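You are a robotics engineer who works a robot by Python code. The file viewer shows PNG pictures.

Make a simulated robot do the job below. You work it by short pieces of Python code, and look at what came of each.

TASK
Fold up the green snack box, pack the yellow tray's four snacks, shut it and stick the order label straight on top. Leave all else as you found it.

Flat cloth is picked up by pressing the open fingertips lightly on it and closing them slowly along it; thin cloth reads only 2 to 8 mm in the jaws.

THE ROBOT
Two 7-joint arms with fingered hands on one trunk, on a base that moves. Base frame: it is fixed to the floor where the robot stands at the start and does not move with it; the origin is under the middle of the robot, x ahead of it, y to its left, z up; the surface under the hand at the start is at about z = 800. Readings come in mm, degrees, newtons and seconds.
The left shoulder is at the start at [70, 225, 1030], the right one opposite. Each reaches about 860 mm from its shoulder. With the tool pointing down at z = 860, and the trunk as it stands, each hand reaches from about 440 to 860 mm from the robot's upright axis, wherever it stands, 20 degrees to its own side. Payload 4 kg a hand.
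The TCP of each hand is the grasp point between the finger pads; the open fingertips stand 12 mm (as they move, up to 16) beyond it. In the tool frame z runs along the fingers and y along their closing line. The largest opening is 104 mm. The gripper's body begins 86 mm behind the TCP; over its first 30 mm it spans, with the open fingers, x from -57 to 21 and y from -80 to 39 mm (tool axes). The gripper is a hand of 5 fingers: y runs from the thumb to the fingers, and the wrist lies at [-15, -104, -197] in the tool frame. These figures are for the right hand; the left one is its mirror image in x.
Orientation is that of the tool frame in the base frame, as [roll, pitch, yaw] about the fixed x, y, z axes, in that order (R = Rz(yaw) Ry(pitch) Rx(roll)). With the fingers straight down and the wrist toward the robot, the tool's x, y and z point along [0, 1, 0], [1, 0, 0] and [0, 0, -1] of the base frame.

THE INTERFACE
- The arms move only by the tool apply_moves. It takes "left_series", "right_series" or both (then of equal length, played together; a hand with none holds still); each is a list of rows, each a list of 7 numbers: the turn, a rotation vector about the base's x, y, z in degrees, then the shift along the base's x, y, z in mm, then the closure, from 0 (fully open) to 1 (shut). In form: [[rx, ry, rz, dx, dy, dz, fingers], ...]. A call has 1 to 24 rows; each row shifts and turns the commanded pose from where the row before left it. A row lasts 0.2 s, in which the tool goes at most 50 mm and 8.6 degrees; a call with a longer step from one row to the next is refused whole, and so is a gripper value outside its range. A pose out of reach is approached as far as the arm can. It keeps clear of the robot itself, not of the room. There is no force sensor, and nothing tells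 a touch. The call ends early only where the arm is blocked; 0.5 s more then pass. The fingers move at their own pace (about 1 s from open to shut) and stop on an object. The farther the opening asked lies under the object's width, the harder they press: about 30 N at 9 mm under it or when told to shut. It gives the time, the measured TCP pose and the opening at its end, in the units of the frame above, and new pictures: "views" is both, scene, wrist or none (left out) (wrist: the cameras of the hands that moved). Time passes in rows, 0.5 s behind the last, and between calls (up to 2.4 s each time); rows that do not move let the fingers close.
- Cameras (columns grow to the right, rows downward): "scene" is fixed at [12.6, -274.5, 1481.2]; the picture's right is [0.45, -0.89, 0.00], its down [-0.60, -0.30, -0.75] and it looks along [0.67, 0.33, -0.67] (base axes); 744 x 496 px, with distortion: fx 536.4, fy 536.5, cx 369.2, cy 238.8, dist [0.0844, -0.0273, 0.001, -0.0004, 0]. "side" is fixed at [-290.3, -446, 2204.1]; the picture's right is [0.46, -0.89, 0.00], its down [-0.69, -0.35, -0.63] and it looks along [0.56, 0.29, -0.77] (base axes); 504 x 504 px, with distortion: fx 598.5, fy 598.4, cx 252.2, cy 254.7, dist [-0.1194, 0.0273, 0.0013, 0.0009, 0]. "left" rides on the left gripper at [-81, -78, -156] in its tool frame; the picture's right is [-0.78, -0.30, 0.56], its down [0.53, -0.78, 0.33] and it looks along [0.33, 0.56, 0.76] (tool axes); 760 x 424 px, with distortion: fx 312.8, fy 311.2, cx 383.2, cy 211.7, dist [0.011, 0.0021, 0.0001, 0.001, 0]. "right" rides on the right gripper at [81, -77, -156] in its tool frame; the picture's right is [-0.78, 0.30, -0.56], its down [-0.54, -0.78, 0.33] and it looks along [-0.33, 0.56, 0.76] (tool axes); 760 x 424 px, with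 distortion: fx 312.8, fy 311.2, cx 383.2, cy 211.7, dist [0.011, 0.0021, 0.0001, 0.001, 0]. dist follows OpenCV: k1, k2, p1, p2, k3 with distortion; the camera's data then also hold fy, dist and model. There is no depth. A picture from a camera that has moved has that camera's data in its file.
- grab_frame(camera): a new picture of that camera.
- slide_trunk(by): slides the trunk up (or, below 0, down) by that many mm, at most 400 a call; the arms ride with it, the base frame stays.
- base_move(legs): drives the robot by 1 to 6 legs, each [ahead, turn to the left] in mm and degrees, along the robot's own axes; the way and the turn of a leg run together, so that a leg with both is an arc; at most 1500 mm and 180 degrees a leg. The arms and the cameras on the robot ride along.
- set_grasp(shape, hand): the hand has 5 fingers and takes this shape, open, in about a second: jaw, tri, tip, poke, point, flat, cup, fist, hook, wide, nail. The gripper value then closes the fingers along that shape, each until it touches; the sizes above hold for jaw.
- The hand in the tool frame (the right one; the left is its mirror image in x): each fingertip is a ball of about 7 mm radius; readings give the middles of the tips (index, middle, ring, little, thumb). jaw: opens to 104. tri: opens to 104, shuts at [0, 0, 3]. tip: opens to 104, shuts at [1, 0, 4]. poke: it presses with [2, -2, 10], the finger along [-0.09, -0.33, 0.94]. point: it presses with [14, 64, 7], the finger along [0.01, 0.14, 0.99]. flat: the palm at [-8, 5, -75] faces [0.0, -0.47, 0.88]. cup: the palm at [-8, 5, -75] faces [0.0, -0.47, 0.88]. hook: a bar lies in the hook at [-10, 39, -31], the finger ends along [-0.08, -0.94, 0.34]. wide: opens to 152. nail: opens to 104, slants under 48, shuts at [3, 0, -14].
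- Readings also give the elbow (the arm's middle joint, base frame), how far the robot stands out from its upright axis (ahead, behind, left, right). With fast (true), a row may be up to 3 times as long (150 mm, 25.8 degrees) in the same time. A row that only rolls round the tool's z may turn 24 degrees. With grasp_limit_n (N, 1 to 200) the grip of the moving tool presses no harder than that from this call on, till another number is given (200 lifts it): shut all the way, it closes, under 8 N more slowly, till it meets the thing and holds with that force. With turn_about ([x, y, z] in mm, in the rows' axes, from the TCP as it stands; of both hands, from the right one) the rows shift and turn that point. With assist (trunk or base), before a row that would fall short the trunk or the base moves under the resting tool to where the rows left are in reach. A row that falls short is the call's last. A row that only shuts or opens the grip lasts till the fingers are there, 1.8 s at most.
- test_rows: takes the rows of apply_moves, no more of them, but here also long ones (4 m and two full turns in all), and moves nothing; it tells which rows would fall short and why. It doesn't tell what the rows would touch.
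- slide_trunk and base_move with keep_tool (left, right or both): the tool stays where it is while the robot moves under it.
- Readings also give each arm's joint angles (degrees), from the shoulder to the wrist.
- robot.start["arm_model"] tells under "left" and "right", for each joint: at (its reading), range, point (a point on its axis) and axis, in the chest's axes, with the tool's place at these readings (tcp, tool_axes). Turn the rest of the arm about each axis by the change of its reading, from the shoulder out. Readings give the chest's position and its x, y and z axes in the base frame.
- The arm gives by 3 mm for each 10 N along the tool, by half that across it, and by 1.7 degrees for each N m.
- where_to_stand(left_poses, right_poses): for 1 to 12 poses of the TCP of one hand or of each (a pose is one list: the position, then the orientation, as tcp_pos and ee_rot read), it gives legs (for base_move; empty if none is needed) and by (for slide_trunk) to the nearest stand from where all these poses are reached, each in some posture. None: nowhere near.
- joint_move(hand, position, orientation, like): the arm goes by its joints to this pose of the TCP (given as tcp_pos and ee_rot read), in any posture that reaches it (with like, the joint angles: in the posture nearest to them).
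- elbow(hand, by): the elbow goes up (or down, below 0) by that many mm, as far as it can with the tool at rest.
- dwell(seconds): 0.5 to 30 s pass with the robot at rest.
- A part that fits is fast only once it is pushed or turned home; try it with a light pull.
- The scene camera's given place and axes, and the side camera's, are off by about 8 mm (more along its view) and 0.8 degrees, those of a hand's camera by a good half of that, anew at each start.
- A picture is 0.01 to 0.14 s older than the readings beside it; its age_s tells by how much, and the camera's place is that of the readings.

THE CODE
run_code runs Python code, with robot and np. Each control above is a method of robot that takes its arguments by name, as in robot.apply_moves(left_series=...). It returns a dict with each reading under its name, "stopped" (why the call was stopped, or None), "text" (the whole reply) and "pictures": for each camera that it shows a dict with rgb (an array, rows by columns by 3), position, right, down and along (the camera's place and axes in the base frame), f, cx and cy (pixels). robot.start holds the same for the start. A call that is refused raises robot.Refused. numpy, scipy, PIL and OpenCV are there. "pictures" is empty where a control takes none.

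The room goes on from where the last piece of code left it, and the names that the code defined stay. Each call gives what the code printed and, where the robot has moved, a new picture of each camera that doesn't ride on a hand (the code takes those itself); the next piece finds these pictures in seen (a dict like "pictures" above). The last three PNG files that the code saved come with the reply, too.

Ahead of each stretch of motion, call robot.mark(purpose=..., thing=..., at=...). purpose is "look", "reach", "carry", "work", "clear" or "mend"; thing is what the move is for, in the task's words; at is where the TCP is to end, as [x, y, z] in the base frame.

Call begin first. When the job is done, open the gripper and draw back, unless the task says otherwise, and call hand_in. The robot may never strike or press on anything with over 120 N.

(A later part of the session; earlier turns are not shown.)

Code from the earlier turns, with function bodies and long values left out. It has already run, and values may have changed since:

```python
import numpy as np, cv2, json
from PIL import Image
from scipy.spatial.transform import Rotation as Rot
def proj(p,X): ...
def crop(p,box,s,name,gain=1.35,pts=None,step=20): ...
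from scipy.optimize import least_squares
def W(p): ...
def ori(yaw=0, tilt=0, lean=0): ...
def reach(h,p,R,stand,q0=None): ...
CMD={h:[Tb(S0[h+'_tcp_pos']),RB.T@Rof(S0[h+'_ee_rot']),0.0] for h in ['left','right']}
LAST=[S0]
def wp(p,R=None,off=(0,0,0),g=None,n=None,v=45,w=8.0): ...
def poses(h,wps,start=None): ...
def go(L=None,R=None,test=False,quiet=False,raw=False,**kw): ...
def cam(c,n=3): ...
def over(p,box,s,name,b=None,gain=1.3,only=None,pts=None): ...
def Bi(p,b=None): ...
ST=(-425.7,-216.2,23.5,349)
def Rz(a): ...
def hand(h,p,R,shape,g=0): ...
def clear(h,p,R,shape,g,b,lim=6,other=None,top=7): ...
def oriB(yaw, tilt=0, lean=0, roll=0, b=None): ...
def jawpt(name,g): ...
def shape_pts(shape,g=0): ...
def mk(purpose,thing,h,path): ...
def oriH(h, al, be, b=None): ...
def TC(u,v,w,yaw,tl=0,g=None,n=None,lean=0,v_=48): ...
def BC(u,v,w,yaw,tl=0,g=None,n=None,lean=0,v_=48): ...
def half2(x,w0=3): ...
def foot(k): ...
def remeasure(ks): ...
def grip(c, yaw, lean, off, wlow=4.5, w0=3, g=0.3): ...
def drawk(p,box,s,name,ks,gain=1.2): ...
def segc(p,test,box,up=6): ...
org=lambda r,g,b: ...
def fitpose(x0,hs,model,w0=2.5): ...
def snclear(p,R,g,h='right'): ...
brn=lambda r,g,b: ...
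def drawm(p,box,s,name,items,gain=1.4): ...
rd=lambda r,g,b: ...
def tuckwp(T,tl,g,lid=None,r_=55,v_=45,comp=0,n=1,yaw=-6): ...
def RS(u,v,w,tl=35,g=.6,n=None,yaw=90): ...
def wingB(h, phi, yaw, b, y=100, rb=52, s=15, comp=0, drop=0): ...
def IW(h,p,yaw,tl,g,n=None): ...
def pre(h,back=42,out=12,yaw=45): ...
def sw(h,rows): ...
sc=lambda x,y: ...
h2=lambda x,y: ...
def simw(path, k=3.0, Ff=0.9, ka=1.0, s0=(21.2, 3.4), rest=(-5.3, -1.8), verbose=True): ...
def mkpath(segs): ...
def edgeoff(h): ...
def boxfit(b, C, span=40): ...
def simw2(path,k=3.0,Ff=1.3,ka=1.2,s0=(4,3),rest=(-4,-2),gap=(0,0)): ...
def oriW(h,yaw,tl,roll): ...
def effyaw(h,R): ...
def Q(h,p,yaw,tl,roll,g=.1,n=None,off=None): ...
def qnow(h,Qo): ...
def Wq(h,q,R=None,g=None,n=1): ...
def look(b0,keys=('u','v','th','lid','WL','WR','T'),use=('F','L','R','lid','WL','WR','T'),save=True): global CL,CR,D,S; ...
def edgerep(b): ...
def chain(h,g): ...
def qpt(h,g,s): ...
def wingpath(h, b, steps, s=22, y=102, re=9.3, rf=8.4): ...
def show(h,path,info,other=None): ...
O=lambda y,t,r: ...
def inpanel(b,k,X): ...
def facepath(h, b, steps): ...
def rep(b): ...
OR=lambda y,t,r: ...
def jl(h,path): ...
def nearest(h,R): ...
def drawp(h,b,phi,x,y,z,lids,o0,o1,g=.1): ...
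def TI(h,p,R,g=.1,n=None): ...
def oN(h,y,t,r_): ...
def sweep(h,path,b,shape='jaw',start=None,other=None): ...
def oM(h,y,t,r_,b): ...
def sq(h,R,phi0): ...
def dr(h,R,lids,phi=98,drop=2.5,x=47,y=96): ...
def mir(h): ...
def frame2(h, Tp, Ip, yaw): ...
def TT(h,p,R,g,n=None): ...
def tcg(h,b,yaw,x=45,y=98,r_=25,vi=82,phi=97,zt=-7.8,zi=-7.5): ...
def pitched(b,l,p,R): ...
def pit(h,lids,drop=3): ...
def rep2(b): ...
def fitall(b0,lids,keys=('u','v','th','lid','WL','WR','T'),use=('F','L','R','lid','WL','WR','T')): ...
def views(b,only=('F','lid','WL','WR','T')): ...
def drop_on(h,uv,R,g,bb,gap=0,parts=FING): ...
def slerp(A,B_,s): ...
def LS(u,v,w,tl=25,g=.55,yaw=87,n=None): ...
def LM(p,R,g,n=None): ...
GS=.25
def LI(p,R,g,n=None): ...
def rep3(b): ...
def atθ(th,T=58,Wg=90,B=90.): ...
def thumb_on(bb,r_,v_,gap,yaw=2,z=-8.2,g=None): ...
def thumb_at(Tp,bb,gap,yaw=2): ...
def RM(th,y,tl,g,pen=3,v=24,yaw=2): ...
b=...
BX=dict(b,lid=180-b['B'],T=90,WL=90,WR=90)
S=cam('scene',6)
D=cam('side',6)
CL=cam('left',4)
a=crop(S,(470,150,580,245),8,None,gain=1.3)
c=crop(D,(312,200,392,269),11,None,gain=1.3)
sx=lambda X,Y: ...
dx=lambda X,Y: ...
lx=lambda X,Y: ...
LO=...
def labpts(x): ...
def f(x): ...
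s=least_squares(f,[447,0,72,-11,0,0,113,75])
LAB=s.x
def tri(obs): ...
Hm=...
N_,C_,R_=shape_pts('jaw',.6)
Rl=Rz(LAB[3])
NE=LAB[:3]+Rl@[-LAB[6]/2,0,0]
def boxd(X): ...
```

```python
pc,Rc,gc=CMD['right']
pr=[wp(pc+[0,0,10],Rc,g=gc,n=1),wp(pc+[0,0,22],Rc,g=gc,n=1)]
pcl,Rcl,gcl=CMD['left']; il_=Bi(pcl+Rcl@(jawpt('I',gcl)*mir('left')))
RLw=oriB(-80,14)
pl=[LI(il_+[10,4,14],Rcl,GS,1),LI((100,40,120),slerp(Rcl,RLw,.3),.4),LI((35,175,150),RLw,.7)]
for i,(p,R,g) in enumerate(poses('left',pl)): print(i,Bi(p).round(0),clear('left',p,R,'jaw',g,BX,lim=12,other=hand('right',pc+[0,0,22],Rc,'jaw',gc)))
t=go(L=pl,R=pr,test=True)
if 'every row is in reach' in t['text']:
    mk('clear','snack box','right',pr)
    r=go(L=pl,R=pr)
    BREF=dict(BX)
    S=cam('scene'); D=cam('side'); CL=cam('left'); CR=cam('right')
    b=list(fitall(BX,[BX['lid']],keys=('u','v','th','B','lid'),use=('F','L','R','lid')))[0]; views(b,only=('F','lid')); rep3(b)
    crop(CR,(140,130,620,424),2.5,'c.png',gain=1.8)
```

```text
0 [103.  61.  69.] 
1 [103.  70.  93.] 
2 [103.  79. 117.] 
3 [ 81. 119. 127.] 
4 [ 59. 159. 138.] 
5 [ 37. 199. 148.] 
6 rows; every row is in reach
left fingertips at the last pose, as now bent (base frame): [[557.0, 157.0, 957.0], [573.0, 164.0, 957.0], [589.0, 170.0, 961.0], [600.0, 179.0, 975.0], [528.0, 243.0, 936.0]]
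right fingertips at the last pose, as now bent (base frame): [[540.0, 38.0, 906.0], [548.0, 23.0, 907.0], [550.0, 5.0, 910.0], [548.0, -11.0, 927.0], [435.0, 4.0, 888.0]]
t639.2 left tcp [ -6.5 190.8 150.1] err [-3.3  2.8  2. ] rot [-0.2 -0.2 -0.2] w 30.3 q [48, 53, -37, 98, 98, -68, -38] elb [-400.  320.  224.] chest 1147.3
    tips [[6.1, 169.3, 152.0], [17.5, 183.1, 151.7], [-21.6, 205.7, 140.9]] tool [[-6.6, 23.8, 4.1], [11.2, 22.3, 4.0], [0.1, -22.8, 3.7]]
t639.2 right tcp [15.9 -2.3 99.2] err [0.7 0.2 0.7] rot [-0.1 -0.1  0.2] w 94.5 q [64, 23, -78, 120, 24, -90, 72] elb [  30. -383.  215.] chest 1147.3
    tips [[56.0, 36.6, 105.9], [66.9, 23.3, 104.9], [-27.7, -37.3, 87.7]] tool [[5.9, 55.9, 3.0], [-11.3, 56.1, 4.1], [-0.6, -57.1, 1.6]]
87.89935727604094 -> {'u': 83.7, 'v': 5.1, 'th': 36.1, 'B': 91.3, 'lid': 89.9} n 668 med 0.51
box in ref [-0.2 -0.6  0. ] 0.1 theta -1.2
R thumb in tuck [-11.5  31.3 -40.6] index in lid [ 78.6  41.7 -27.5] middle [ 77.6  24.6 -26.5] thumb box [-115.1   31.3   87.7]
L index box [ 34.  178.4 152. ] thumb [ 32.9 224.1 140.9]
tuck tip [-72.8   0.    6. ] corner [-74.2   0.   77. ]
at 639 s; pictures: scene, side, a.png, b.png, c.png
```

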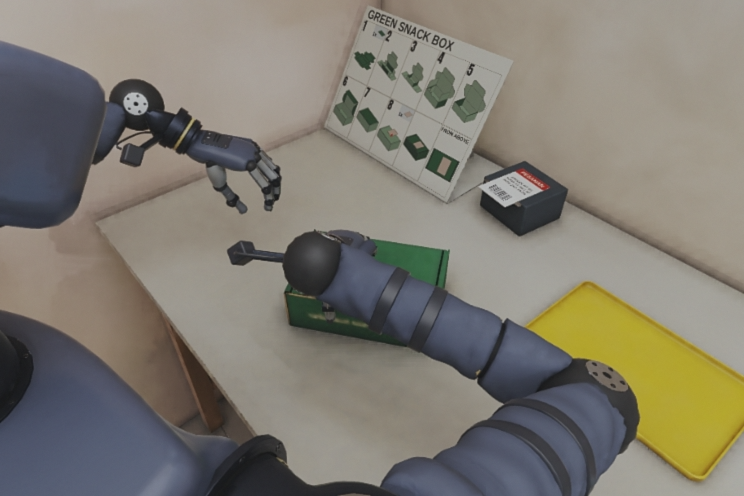

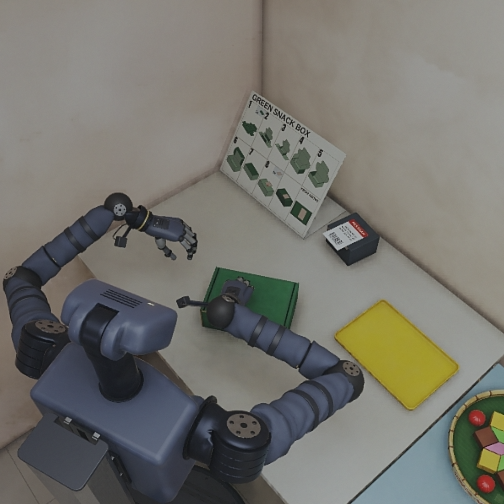

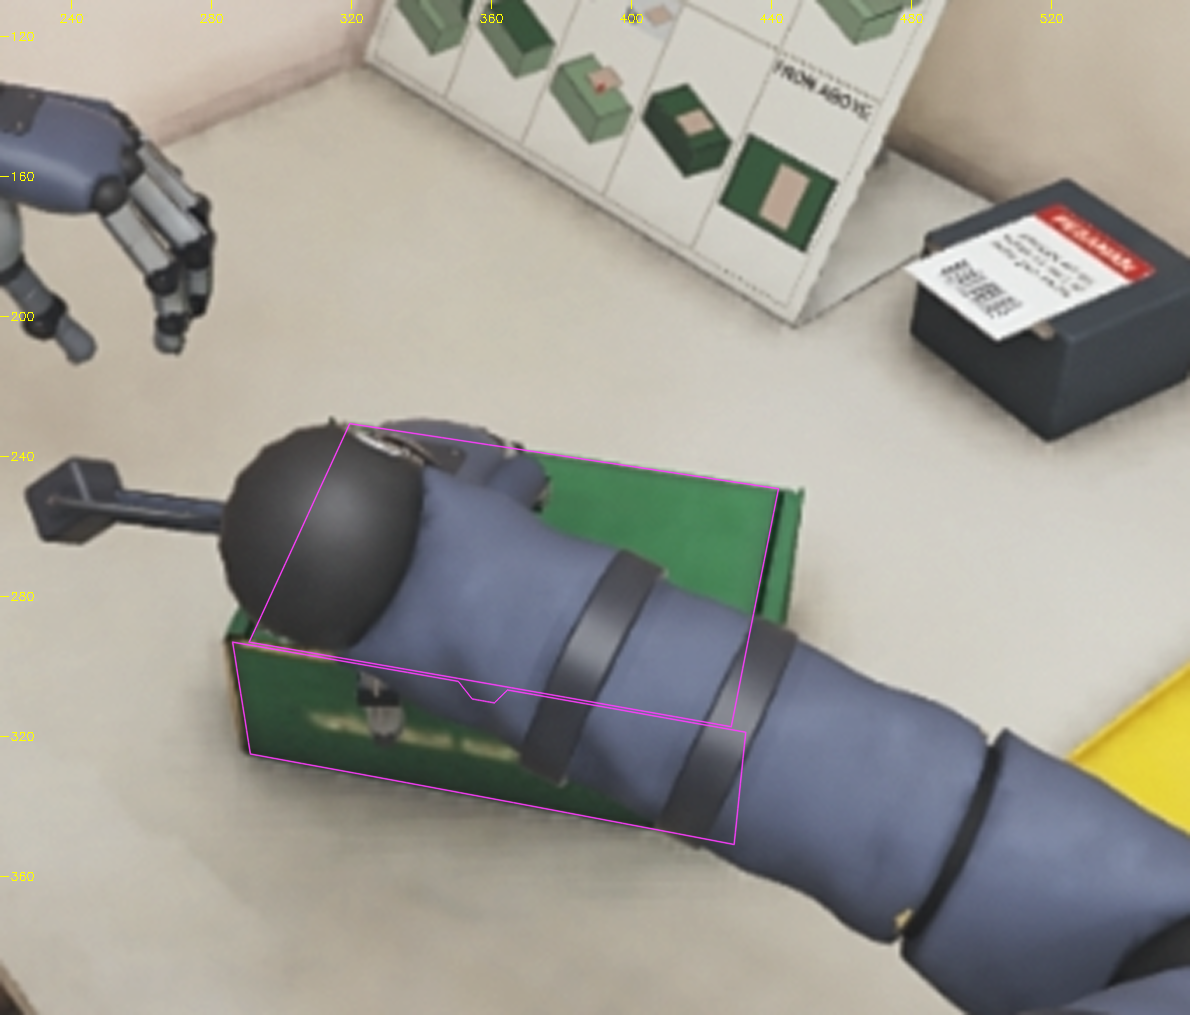

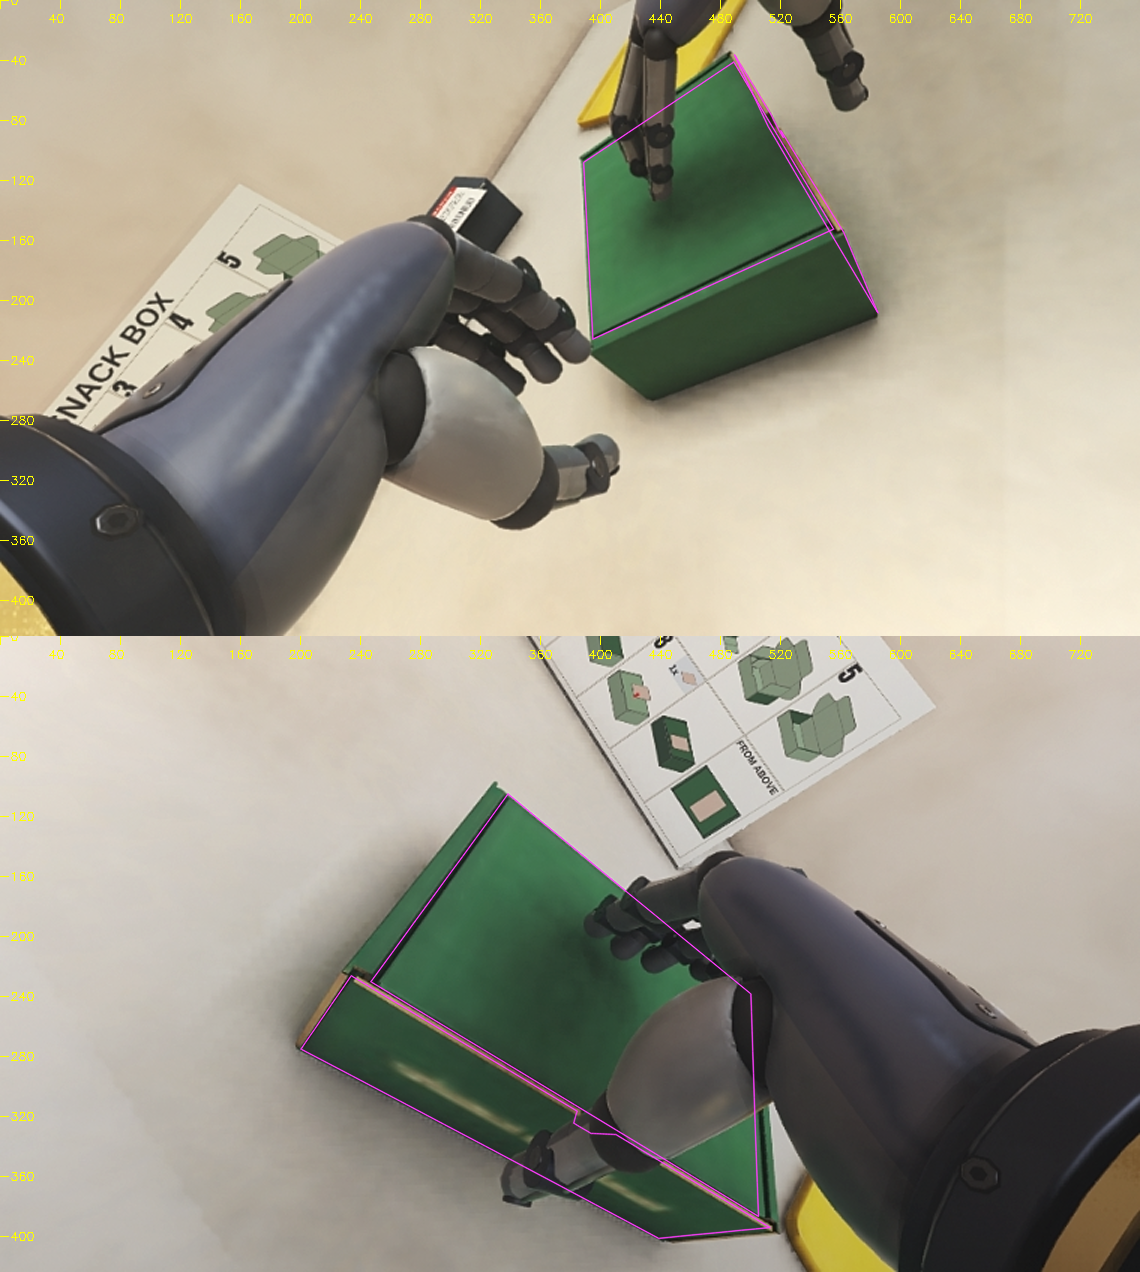

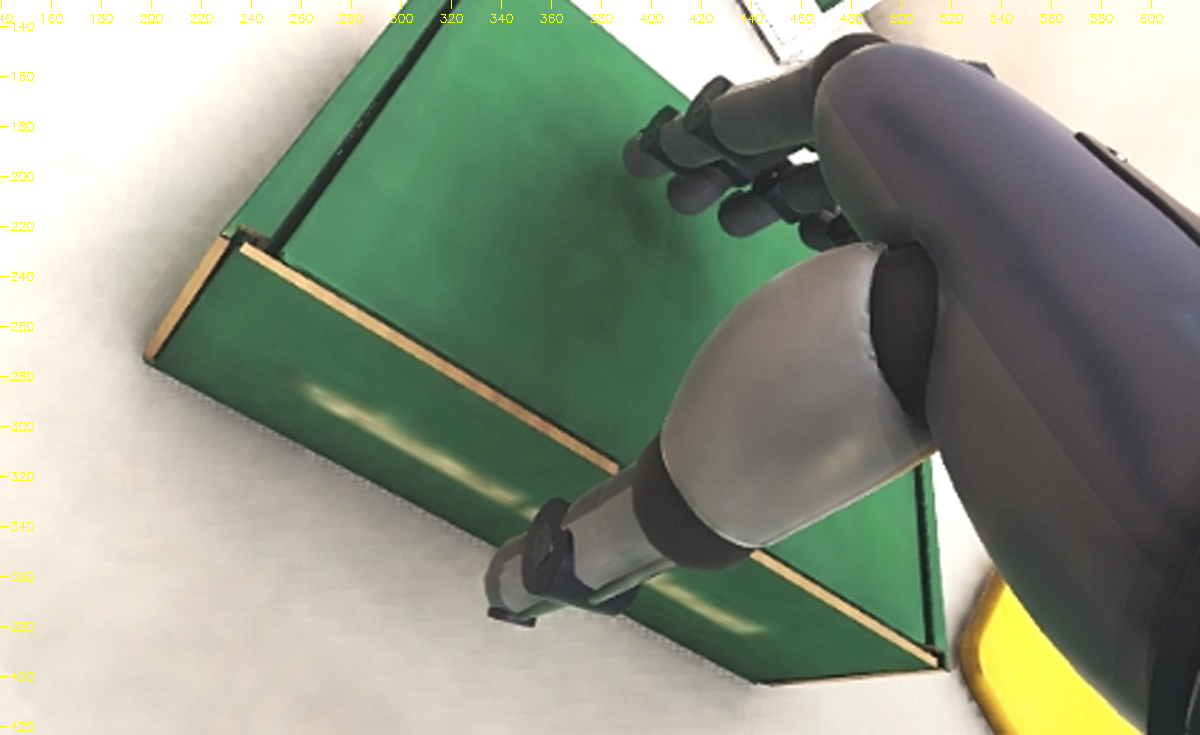

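```python
BX=dict(b,T=90,WL=90,WR=90)
YL,TL=3,44; RP=ori(YL,TL); fw=Rz(YL)@[1,0,0]
PG=NE+Rl@[16,0,0]+[0,0,1.5]+Rz(YL)@[0,2,0]
pr=[TC(95,5,135,28,20,g=.25),TC(270,5,135,10,36,g=.55),wp(PG-42*fw+[0,0,8],RP,g=.58,v=48,w=8.4)]
def boxclear(h,path,start=None):
    for p,R,g in poses(h,path,start):
        N,X,Rr=hand(h,p,R,'jaw',g); d=boxd(X)-Rr; i=d.argmin(); o=hand('left' if h=='right' else 'right',*CMD['left' if h=='right' else 'right'][:2],'jaw',.5)
        dd=(np.linalg.norm(X[:,None]-o[1][None],axis=2)-o[2][None]).min(1)-Rr
        print(p.round(0),round(g,2),'box',N[i],round(d[i]),'table',round((X[:,2]-Rr).min()),'other',round(dd.min()))
boxclear('right',pr); full=pr+[wp(PG,RP,g=.58)]
jl('right',full); go(R=full,test=True);
```

```text
[ 55.   1. 117.] 0.15 box thumbtip 12 table 94 other 126
[ 95.   5. 135.] 0.25 box thumbtip 28 table 109 other 134
[139.   5. 135.] 0.33 box thumbtip 27 table 108 other 114
[182.   5. 135.] 0.4 box thumbtip 26 table 107 other 97
[226.   5. 135.] 0.48 box thumbtip 27 table 107 other 88
[270.   5. 135.] 0.55 box thumb 46 table 107 other 86
[301.   6. 118.] 0.56 box thenar 51 table 89 other 94
[333.   6. 101.] 0.57 box flange 45 table 71 other 113
[364.   7.  83.] 0.58 box flange 22 table 53 other 137
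right [ 65  23 -77 116  20 -89  74] 0.0 0.0
right [ 66  23 -76 113  15 -89  75] 0.0 0.0
right [ 67  23 -77 107  11 -86  77] 0.0 0.0
right [ 67  22 -77 100   6 -83  78] 0.0 0.0
right [ 67  20 -78  92   1 -80  81] 0.0 0.0
right [ 68  18 -78  83  -4 -77  84] 0.0 0.0
right [ 67  15 -79  74  -8 -73  88] 0.0 0.0
right [ 66  12 -80  63 -13 -68  92] 0.0 0.0
right [ 66   6 -81  49 -17 -62  98] 0.1 0.0
right [ 69  -3 -82  24 -19 -48 103] 0.1 0.0
10 rows; every row is in reach
right fingertips at the last pose, as now bent (base frame): [[894.0, -136.0, 914.0], [888.0, -152.0, 913.0], [881.0, -167.0, 917.0], [862.0, -176.0, 927.0], [815.0, -113.0, 836.0]]
at 639 s; pictures: scene, side
```

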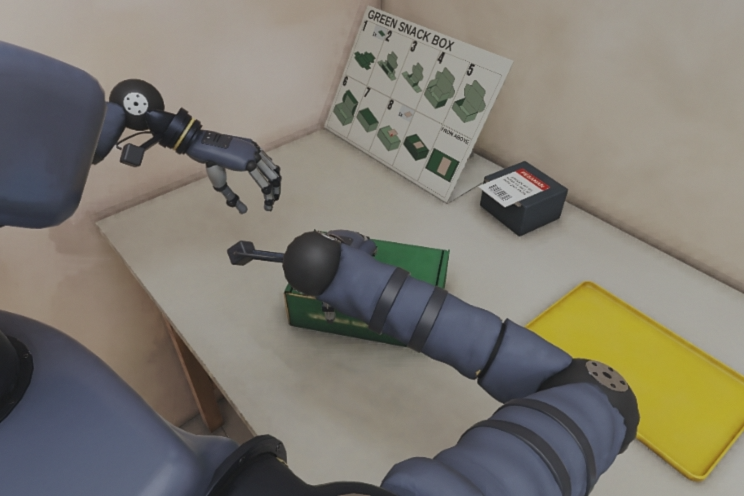

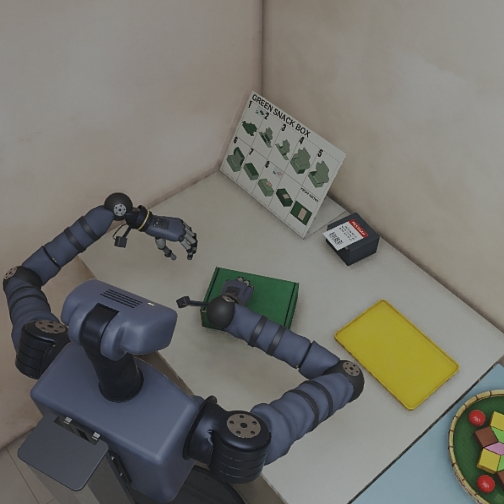

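```python
robot.mark(purpose='reach',thing='order label',at=[float(x) for x in W(PG).round(0)])
r=go(R=pr)
S=cam('scene'); D=cam('side'); CL=cam('left'); CR=cam('right',4)
P=labpts(LAB); pts=np.array([P[k] for k in ('NL','NR','FR','FL')]+[[410.1,-44,72.3],[430,59,75.7]])
over(CR,(240,120,560,400),3.6,'a.png',pts=pts,gain=1.1)
over(CL,(0,0,760,424),1.5,'b.png',pts=pts,b=BX,only=['lid'])
```

```text
t642.0 right tcp [366.8   5.8  83.1] err [ 2.6 -0.8 -0.2] rot [-0.3  0.2 -0.1] w 44.3 q [66, 7, -81, 49, -17, -62, 97] elb [  14. -288.  216.] chest 1149.6
    tips [[390.1, 13.2, 100.2], [390.7, -3.9, 100.2], [347.5, 4.4, 59.4]] tool [[6.2, 28.9, 4.0], [-10.9, 28.7, 3.9], [-0.3, -30.4, 3.7]]
at 642 s; pictures: scene, side, a.png, b.png
```

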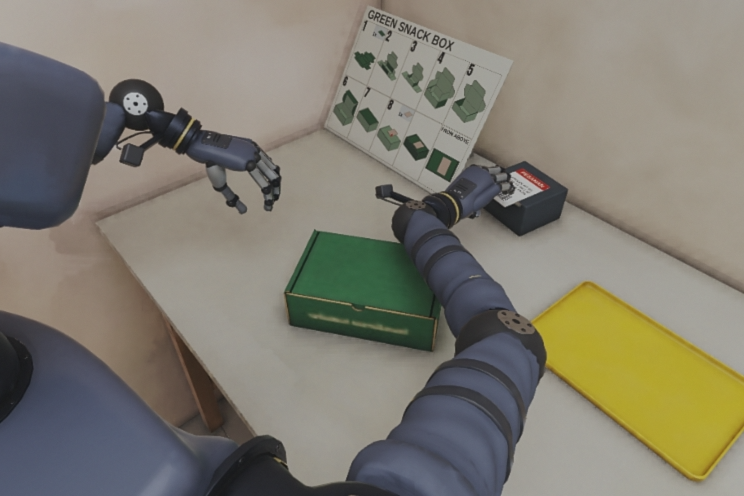

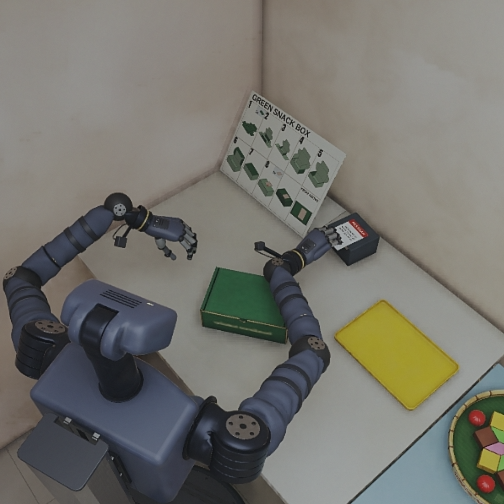

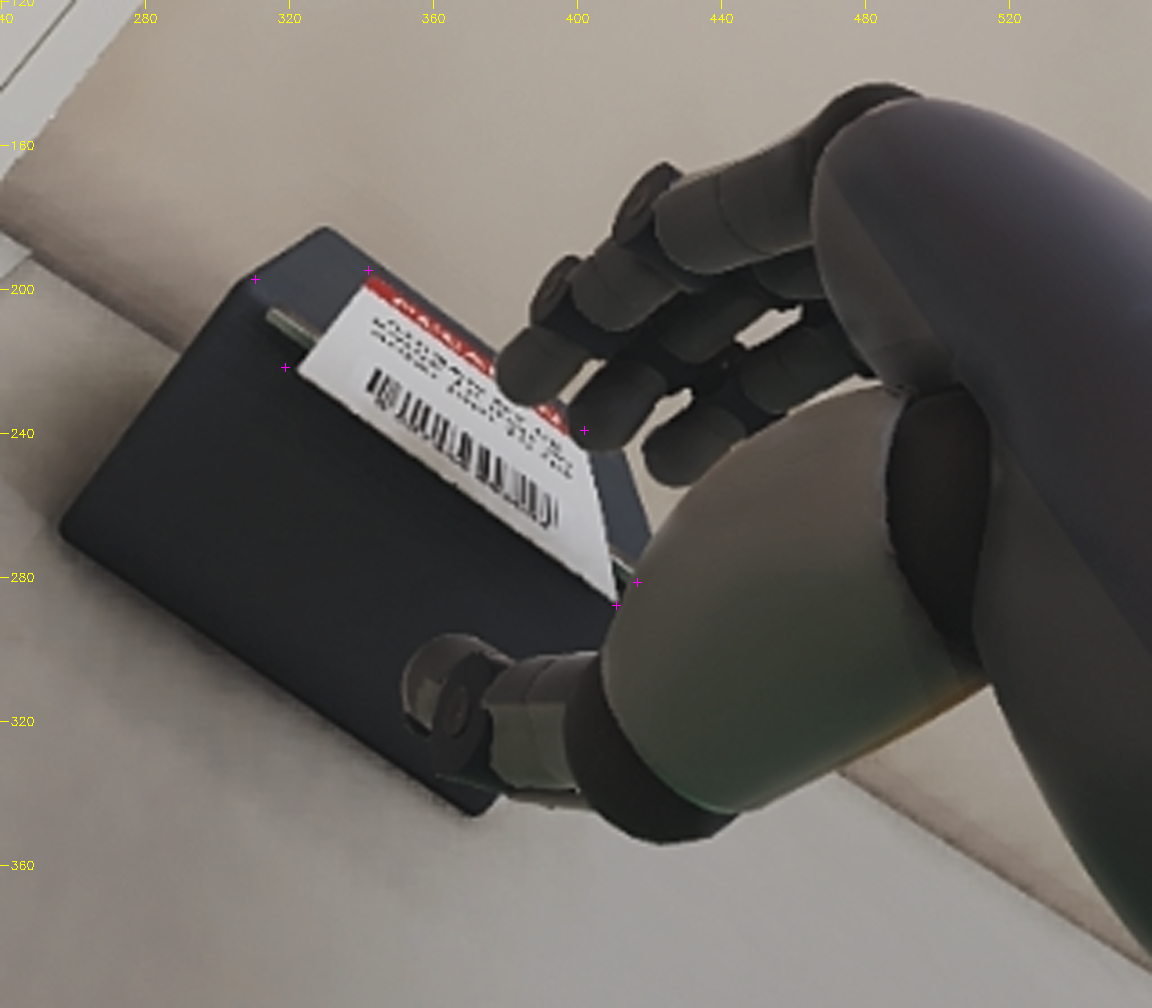

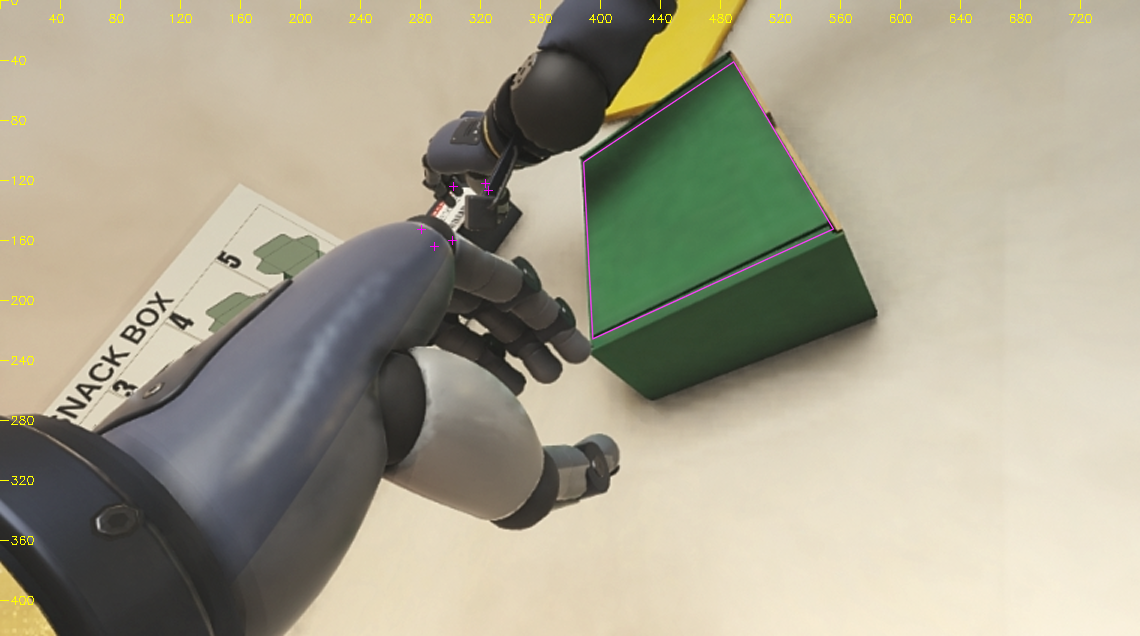

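```python
rx=lambda X,Y:np.array([240+X/3.6-.5,120+Y/3.6-.5])
LO['NL'].append((CR,rx(298,370))); LO['NR'].append((CR,rx(618,603))); LO['FL'].append((CR,rx(368,274)))
s=least_squares(f if False else (lambda x:np.concatenate([proj(c,W(labpts(x)[k]))-uv for k in LO for c,uv in LO[k]])),LAB); LAB=s.x; print(LAB.round(1),np.abs(s.fun).max().round(1))
P=labpts(LAB); NE=(P['NL']+P['NR'])/2; Rl=Rz(LAB[3]); print(NE.round(1))
PG=NE+Rl@[15,0,0]+[0,0,1.5]+Rz(YL)@[0,2,0]-[1.5,0,0]
p1=[wp(PG,RP,g=.58,n=2),wp(PG,RP,g=1,n=1)]
mk('reach','order label','right',p1)
r=go(R=p1,grasp_limit_n=8)
CR=cam('right',2); over(CR,(240,120,560,400),3,'a.png',gain=1.2)
p2=[wp(PG+[-2,0,15],RP,g=1,n=2)]
mk('carry','order label','right',p2)
r=go(R=p2)
S=cam('scene'); D=cam('side'); CL=cam('left'); CR=cam('right',2)
over(CR,(240,120,560,400),3,'b.png',gain=1.2)
a=crop(S,(440,140,580,245),7,None,gain=1.3); c=crop(D,(295,195,393,269),10,None,gain=1.3); Image.fromarray(np.vstack([a,c])).save('c.png')
```

```text
[446.6  -0.3  75.   -8.7  -0.3   0.2 114.7  76.1] 1.1
[389.9   8.4  74.6]
t644.9 right tcp [402.9   8.3  76.5] err [-0.3  0.1  0.4] rot [-0.3 -0.  -0.1] w 12.2 q [68, -1, -81, 29, -19, -50, 101] elb [   1. -248.  229.] chest 1149.6
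    tips [[412.2, 14.5, 81.2], [414.5, -2.6, 83.4], [397.0, 8.1, 67.2]] tool [[5.7, 10.2, 3.3], [-11.5, 12.7, 2.7], [0.2, -10.7, 2.6]]
t645.8 right tcp [404.    7.   91.7] err [ 2.8 -1.2  0.6] rot [-0.2  0.2 -0.1] w 6.4 q [69, 1, -80, 34, -18, -52, 98] elb [   7. -258.  234.] chest 1149.6
    tips [[410.7, 13.8, 95.6], [413.6, -3.6, 95.9], [400.0, 8.0, 85.6]] tool [[6.4, 7.8, 2.1], [-11.1, 9.4, 3.3], [1.2, -7.0, 1.7]]
at 646 s; pictures: scene, side, a.png, b.png, c.png
```

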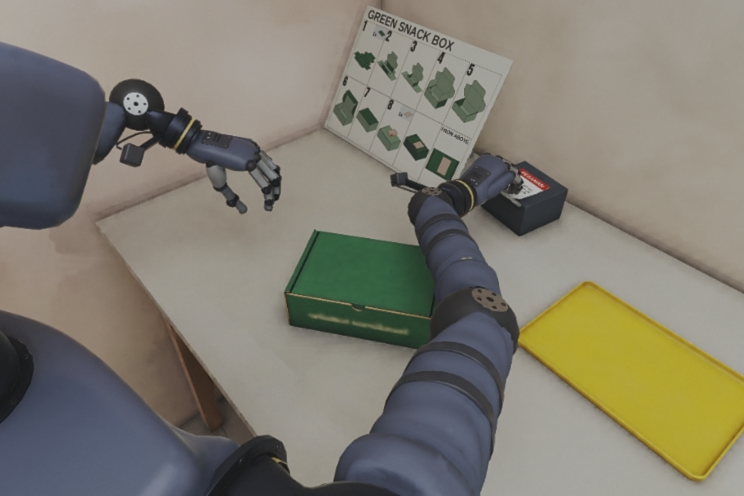

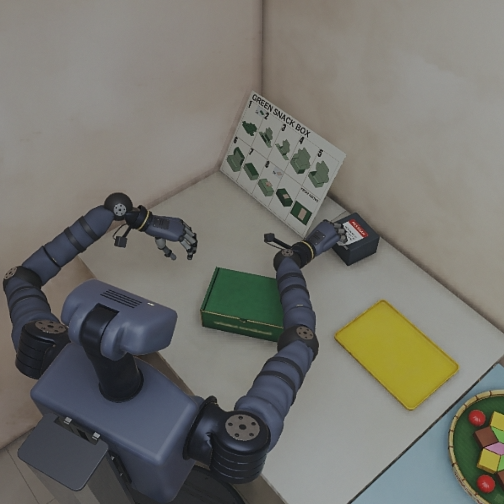

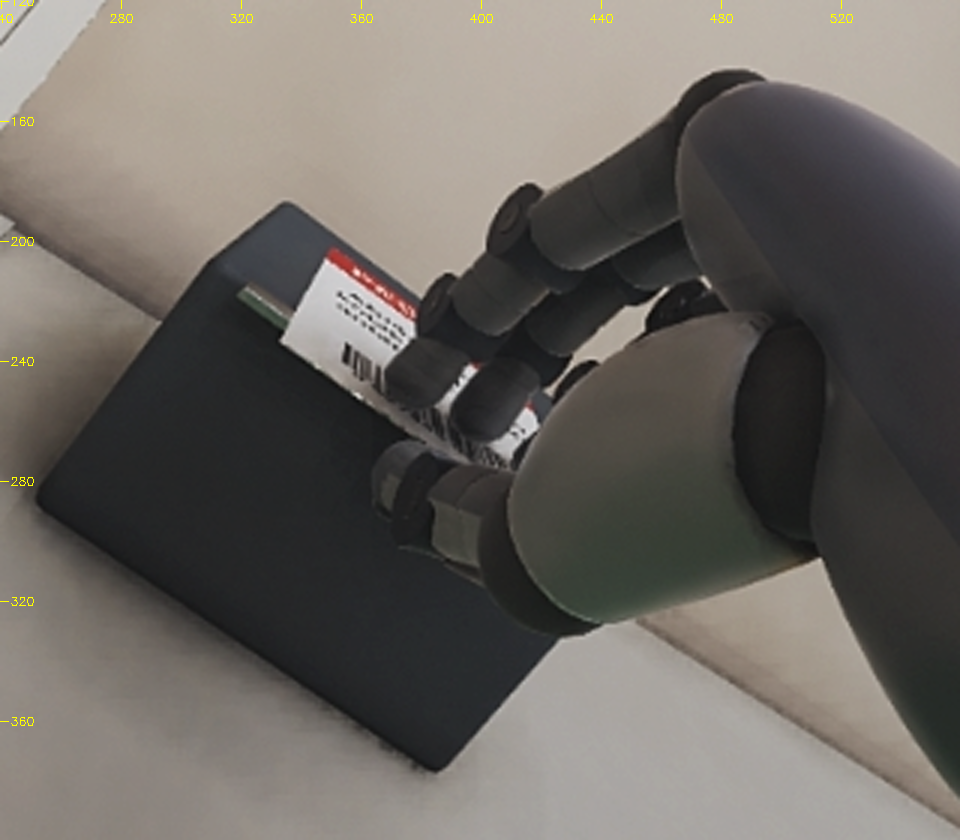

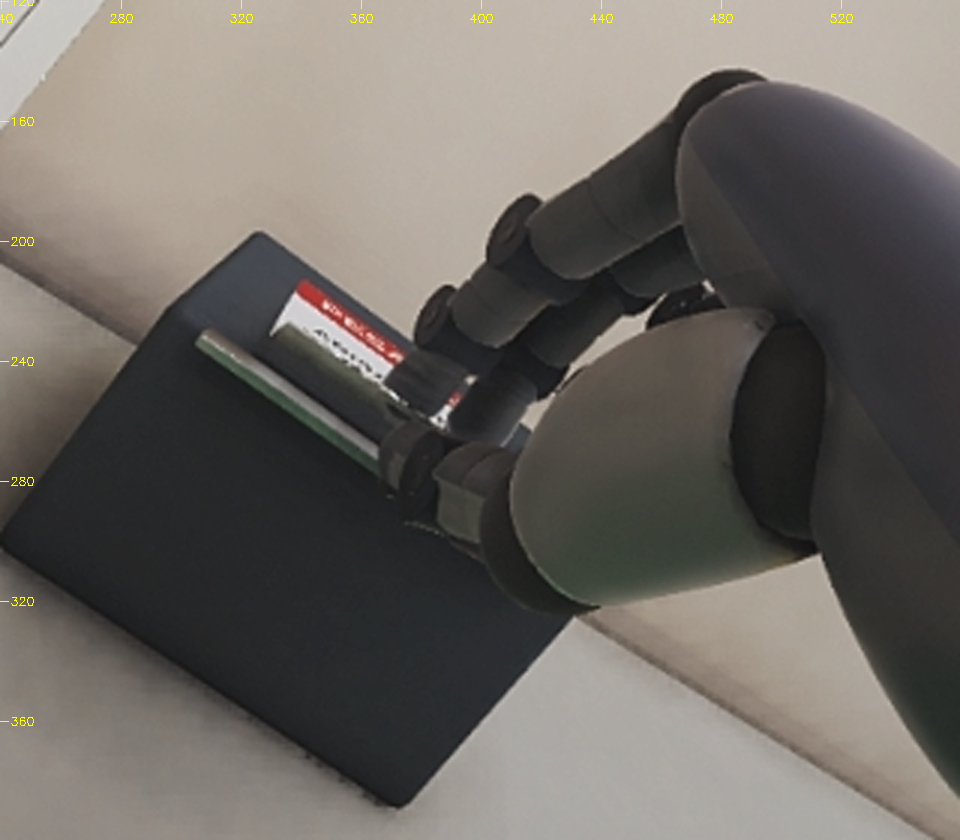

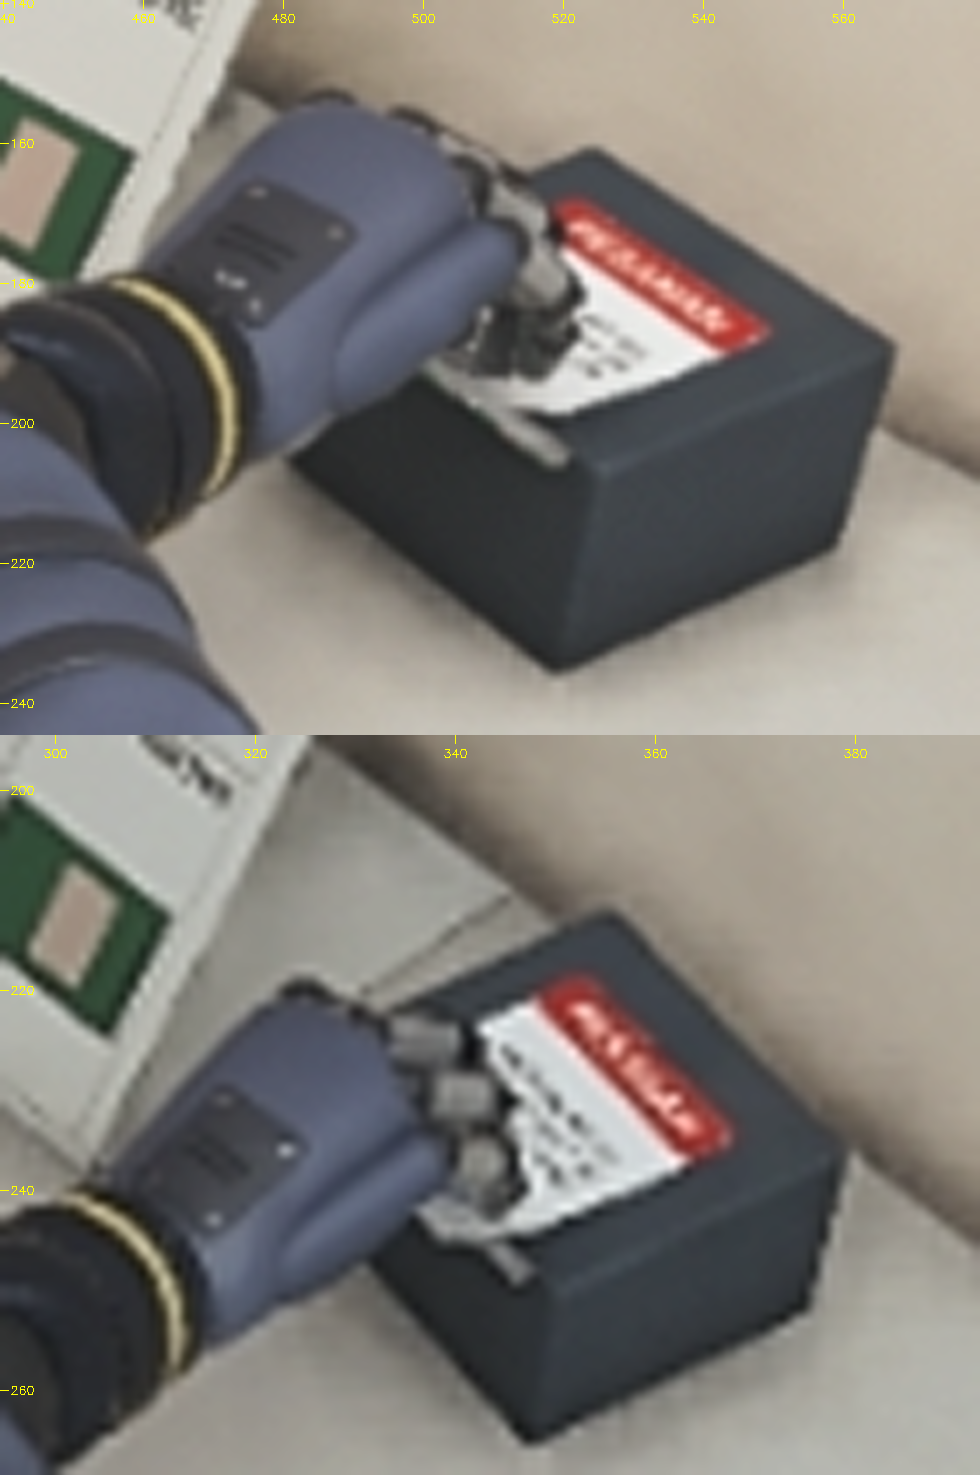

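```python
fl=Rl@[1,0,0]
p2=[wp(PG+fl*4+[0,0,30],RP,g=1,n=1),wp(PG+fl*11+[0,0,45],RP,g=1,n=1),wp(PG+fl*18+[0,0,60],RP,g=1,n=1)]
t=go(R=p2,test=True)
if 'every row is in reach' in t['text']:
    mk('carry','order label','right',p2)
    r=go(R=p2)
    S=cam('scene'); D=cam('side'); CL=cam('left'); CR=cam('right',2)
    over(CR,(200,120,560,424),3,'b.png',gain=1.3)
    a=crop(S,(440,120,580,245),7,None,gain=1.3); c=crop(D,(295,185,393,269),10,None,gain=1.3); Image.fromarray(np.vstack([a,c])).save('c.png')
    crop(CL,(240,80,380,200),8,'a.png',gain=1.3)
```

```text
3 rows; every row is in reach
right fingertips at the last pose, as now bent (base frame): [[874.0, -133.0, 941.0], [868.0, -149.0, 942.0], [859.0, -163.0, 943.0], [847.0, -174.0, 952.0], [861.0, -133.0, 932.0]]
t646.9 right tcp [422.5   5.4 135.6] err [ 1.6  0.  -0.5] rot [-0.1  0.2  0.1] w 2.3 q [73, 2, -77, 32, -14, -50, 92] elb [  16. -256.  255.] chest 1149.6
    tips [[428.3, 11.2, 137.2], [429.6, -4.6, 138.5], [420.2, 5.1, 130.3]] tool [[5.4, 5.5, 3.0], [-10.4, 6.7, 2.5], [-0.2, -5.4, 2.2]]
at 647 s; pictures: scene, side, b.png, c.png, a.png
```

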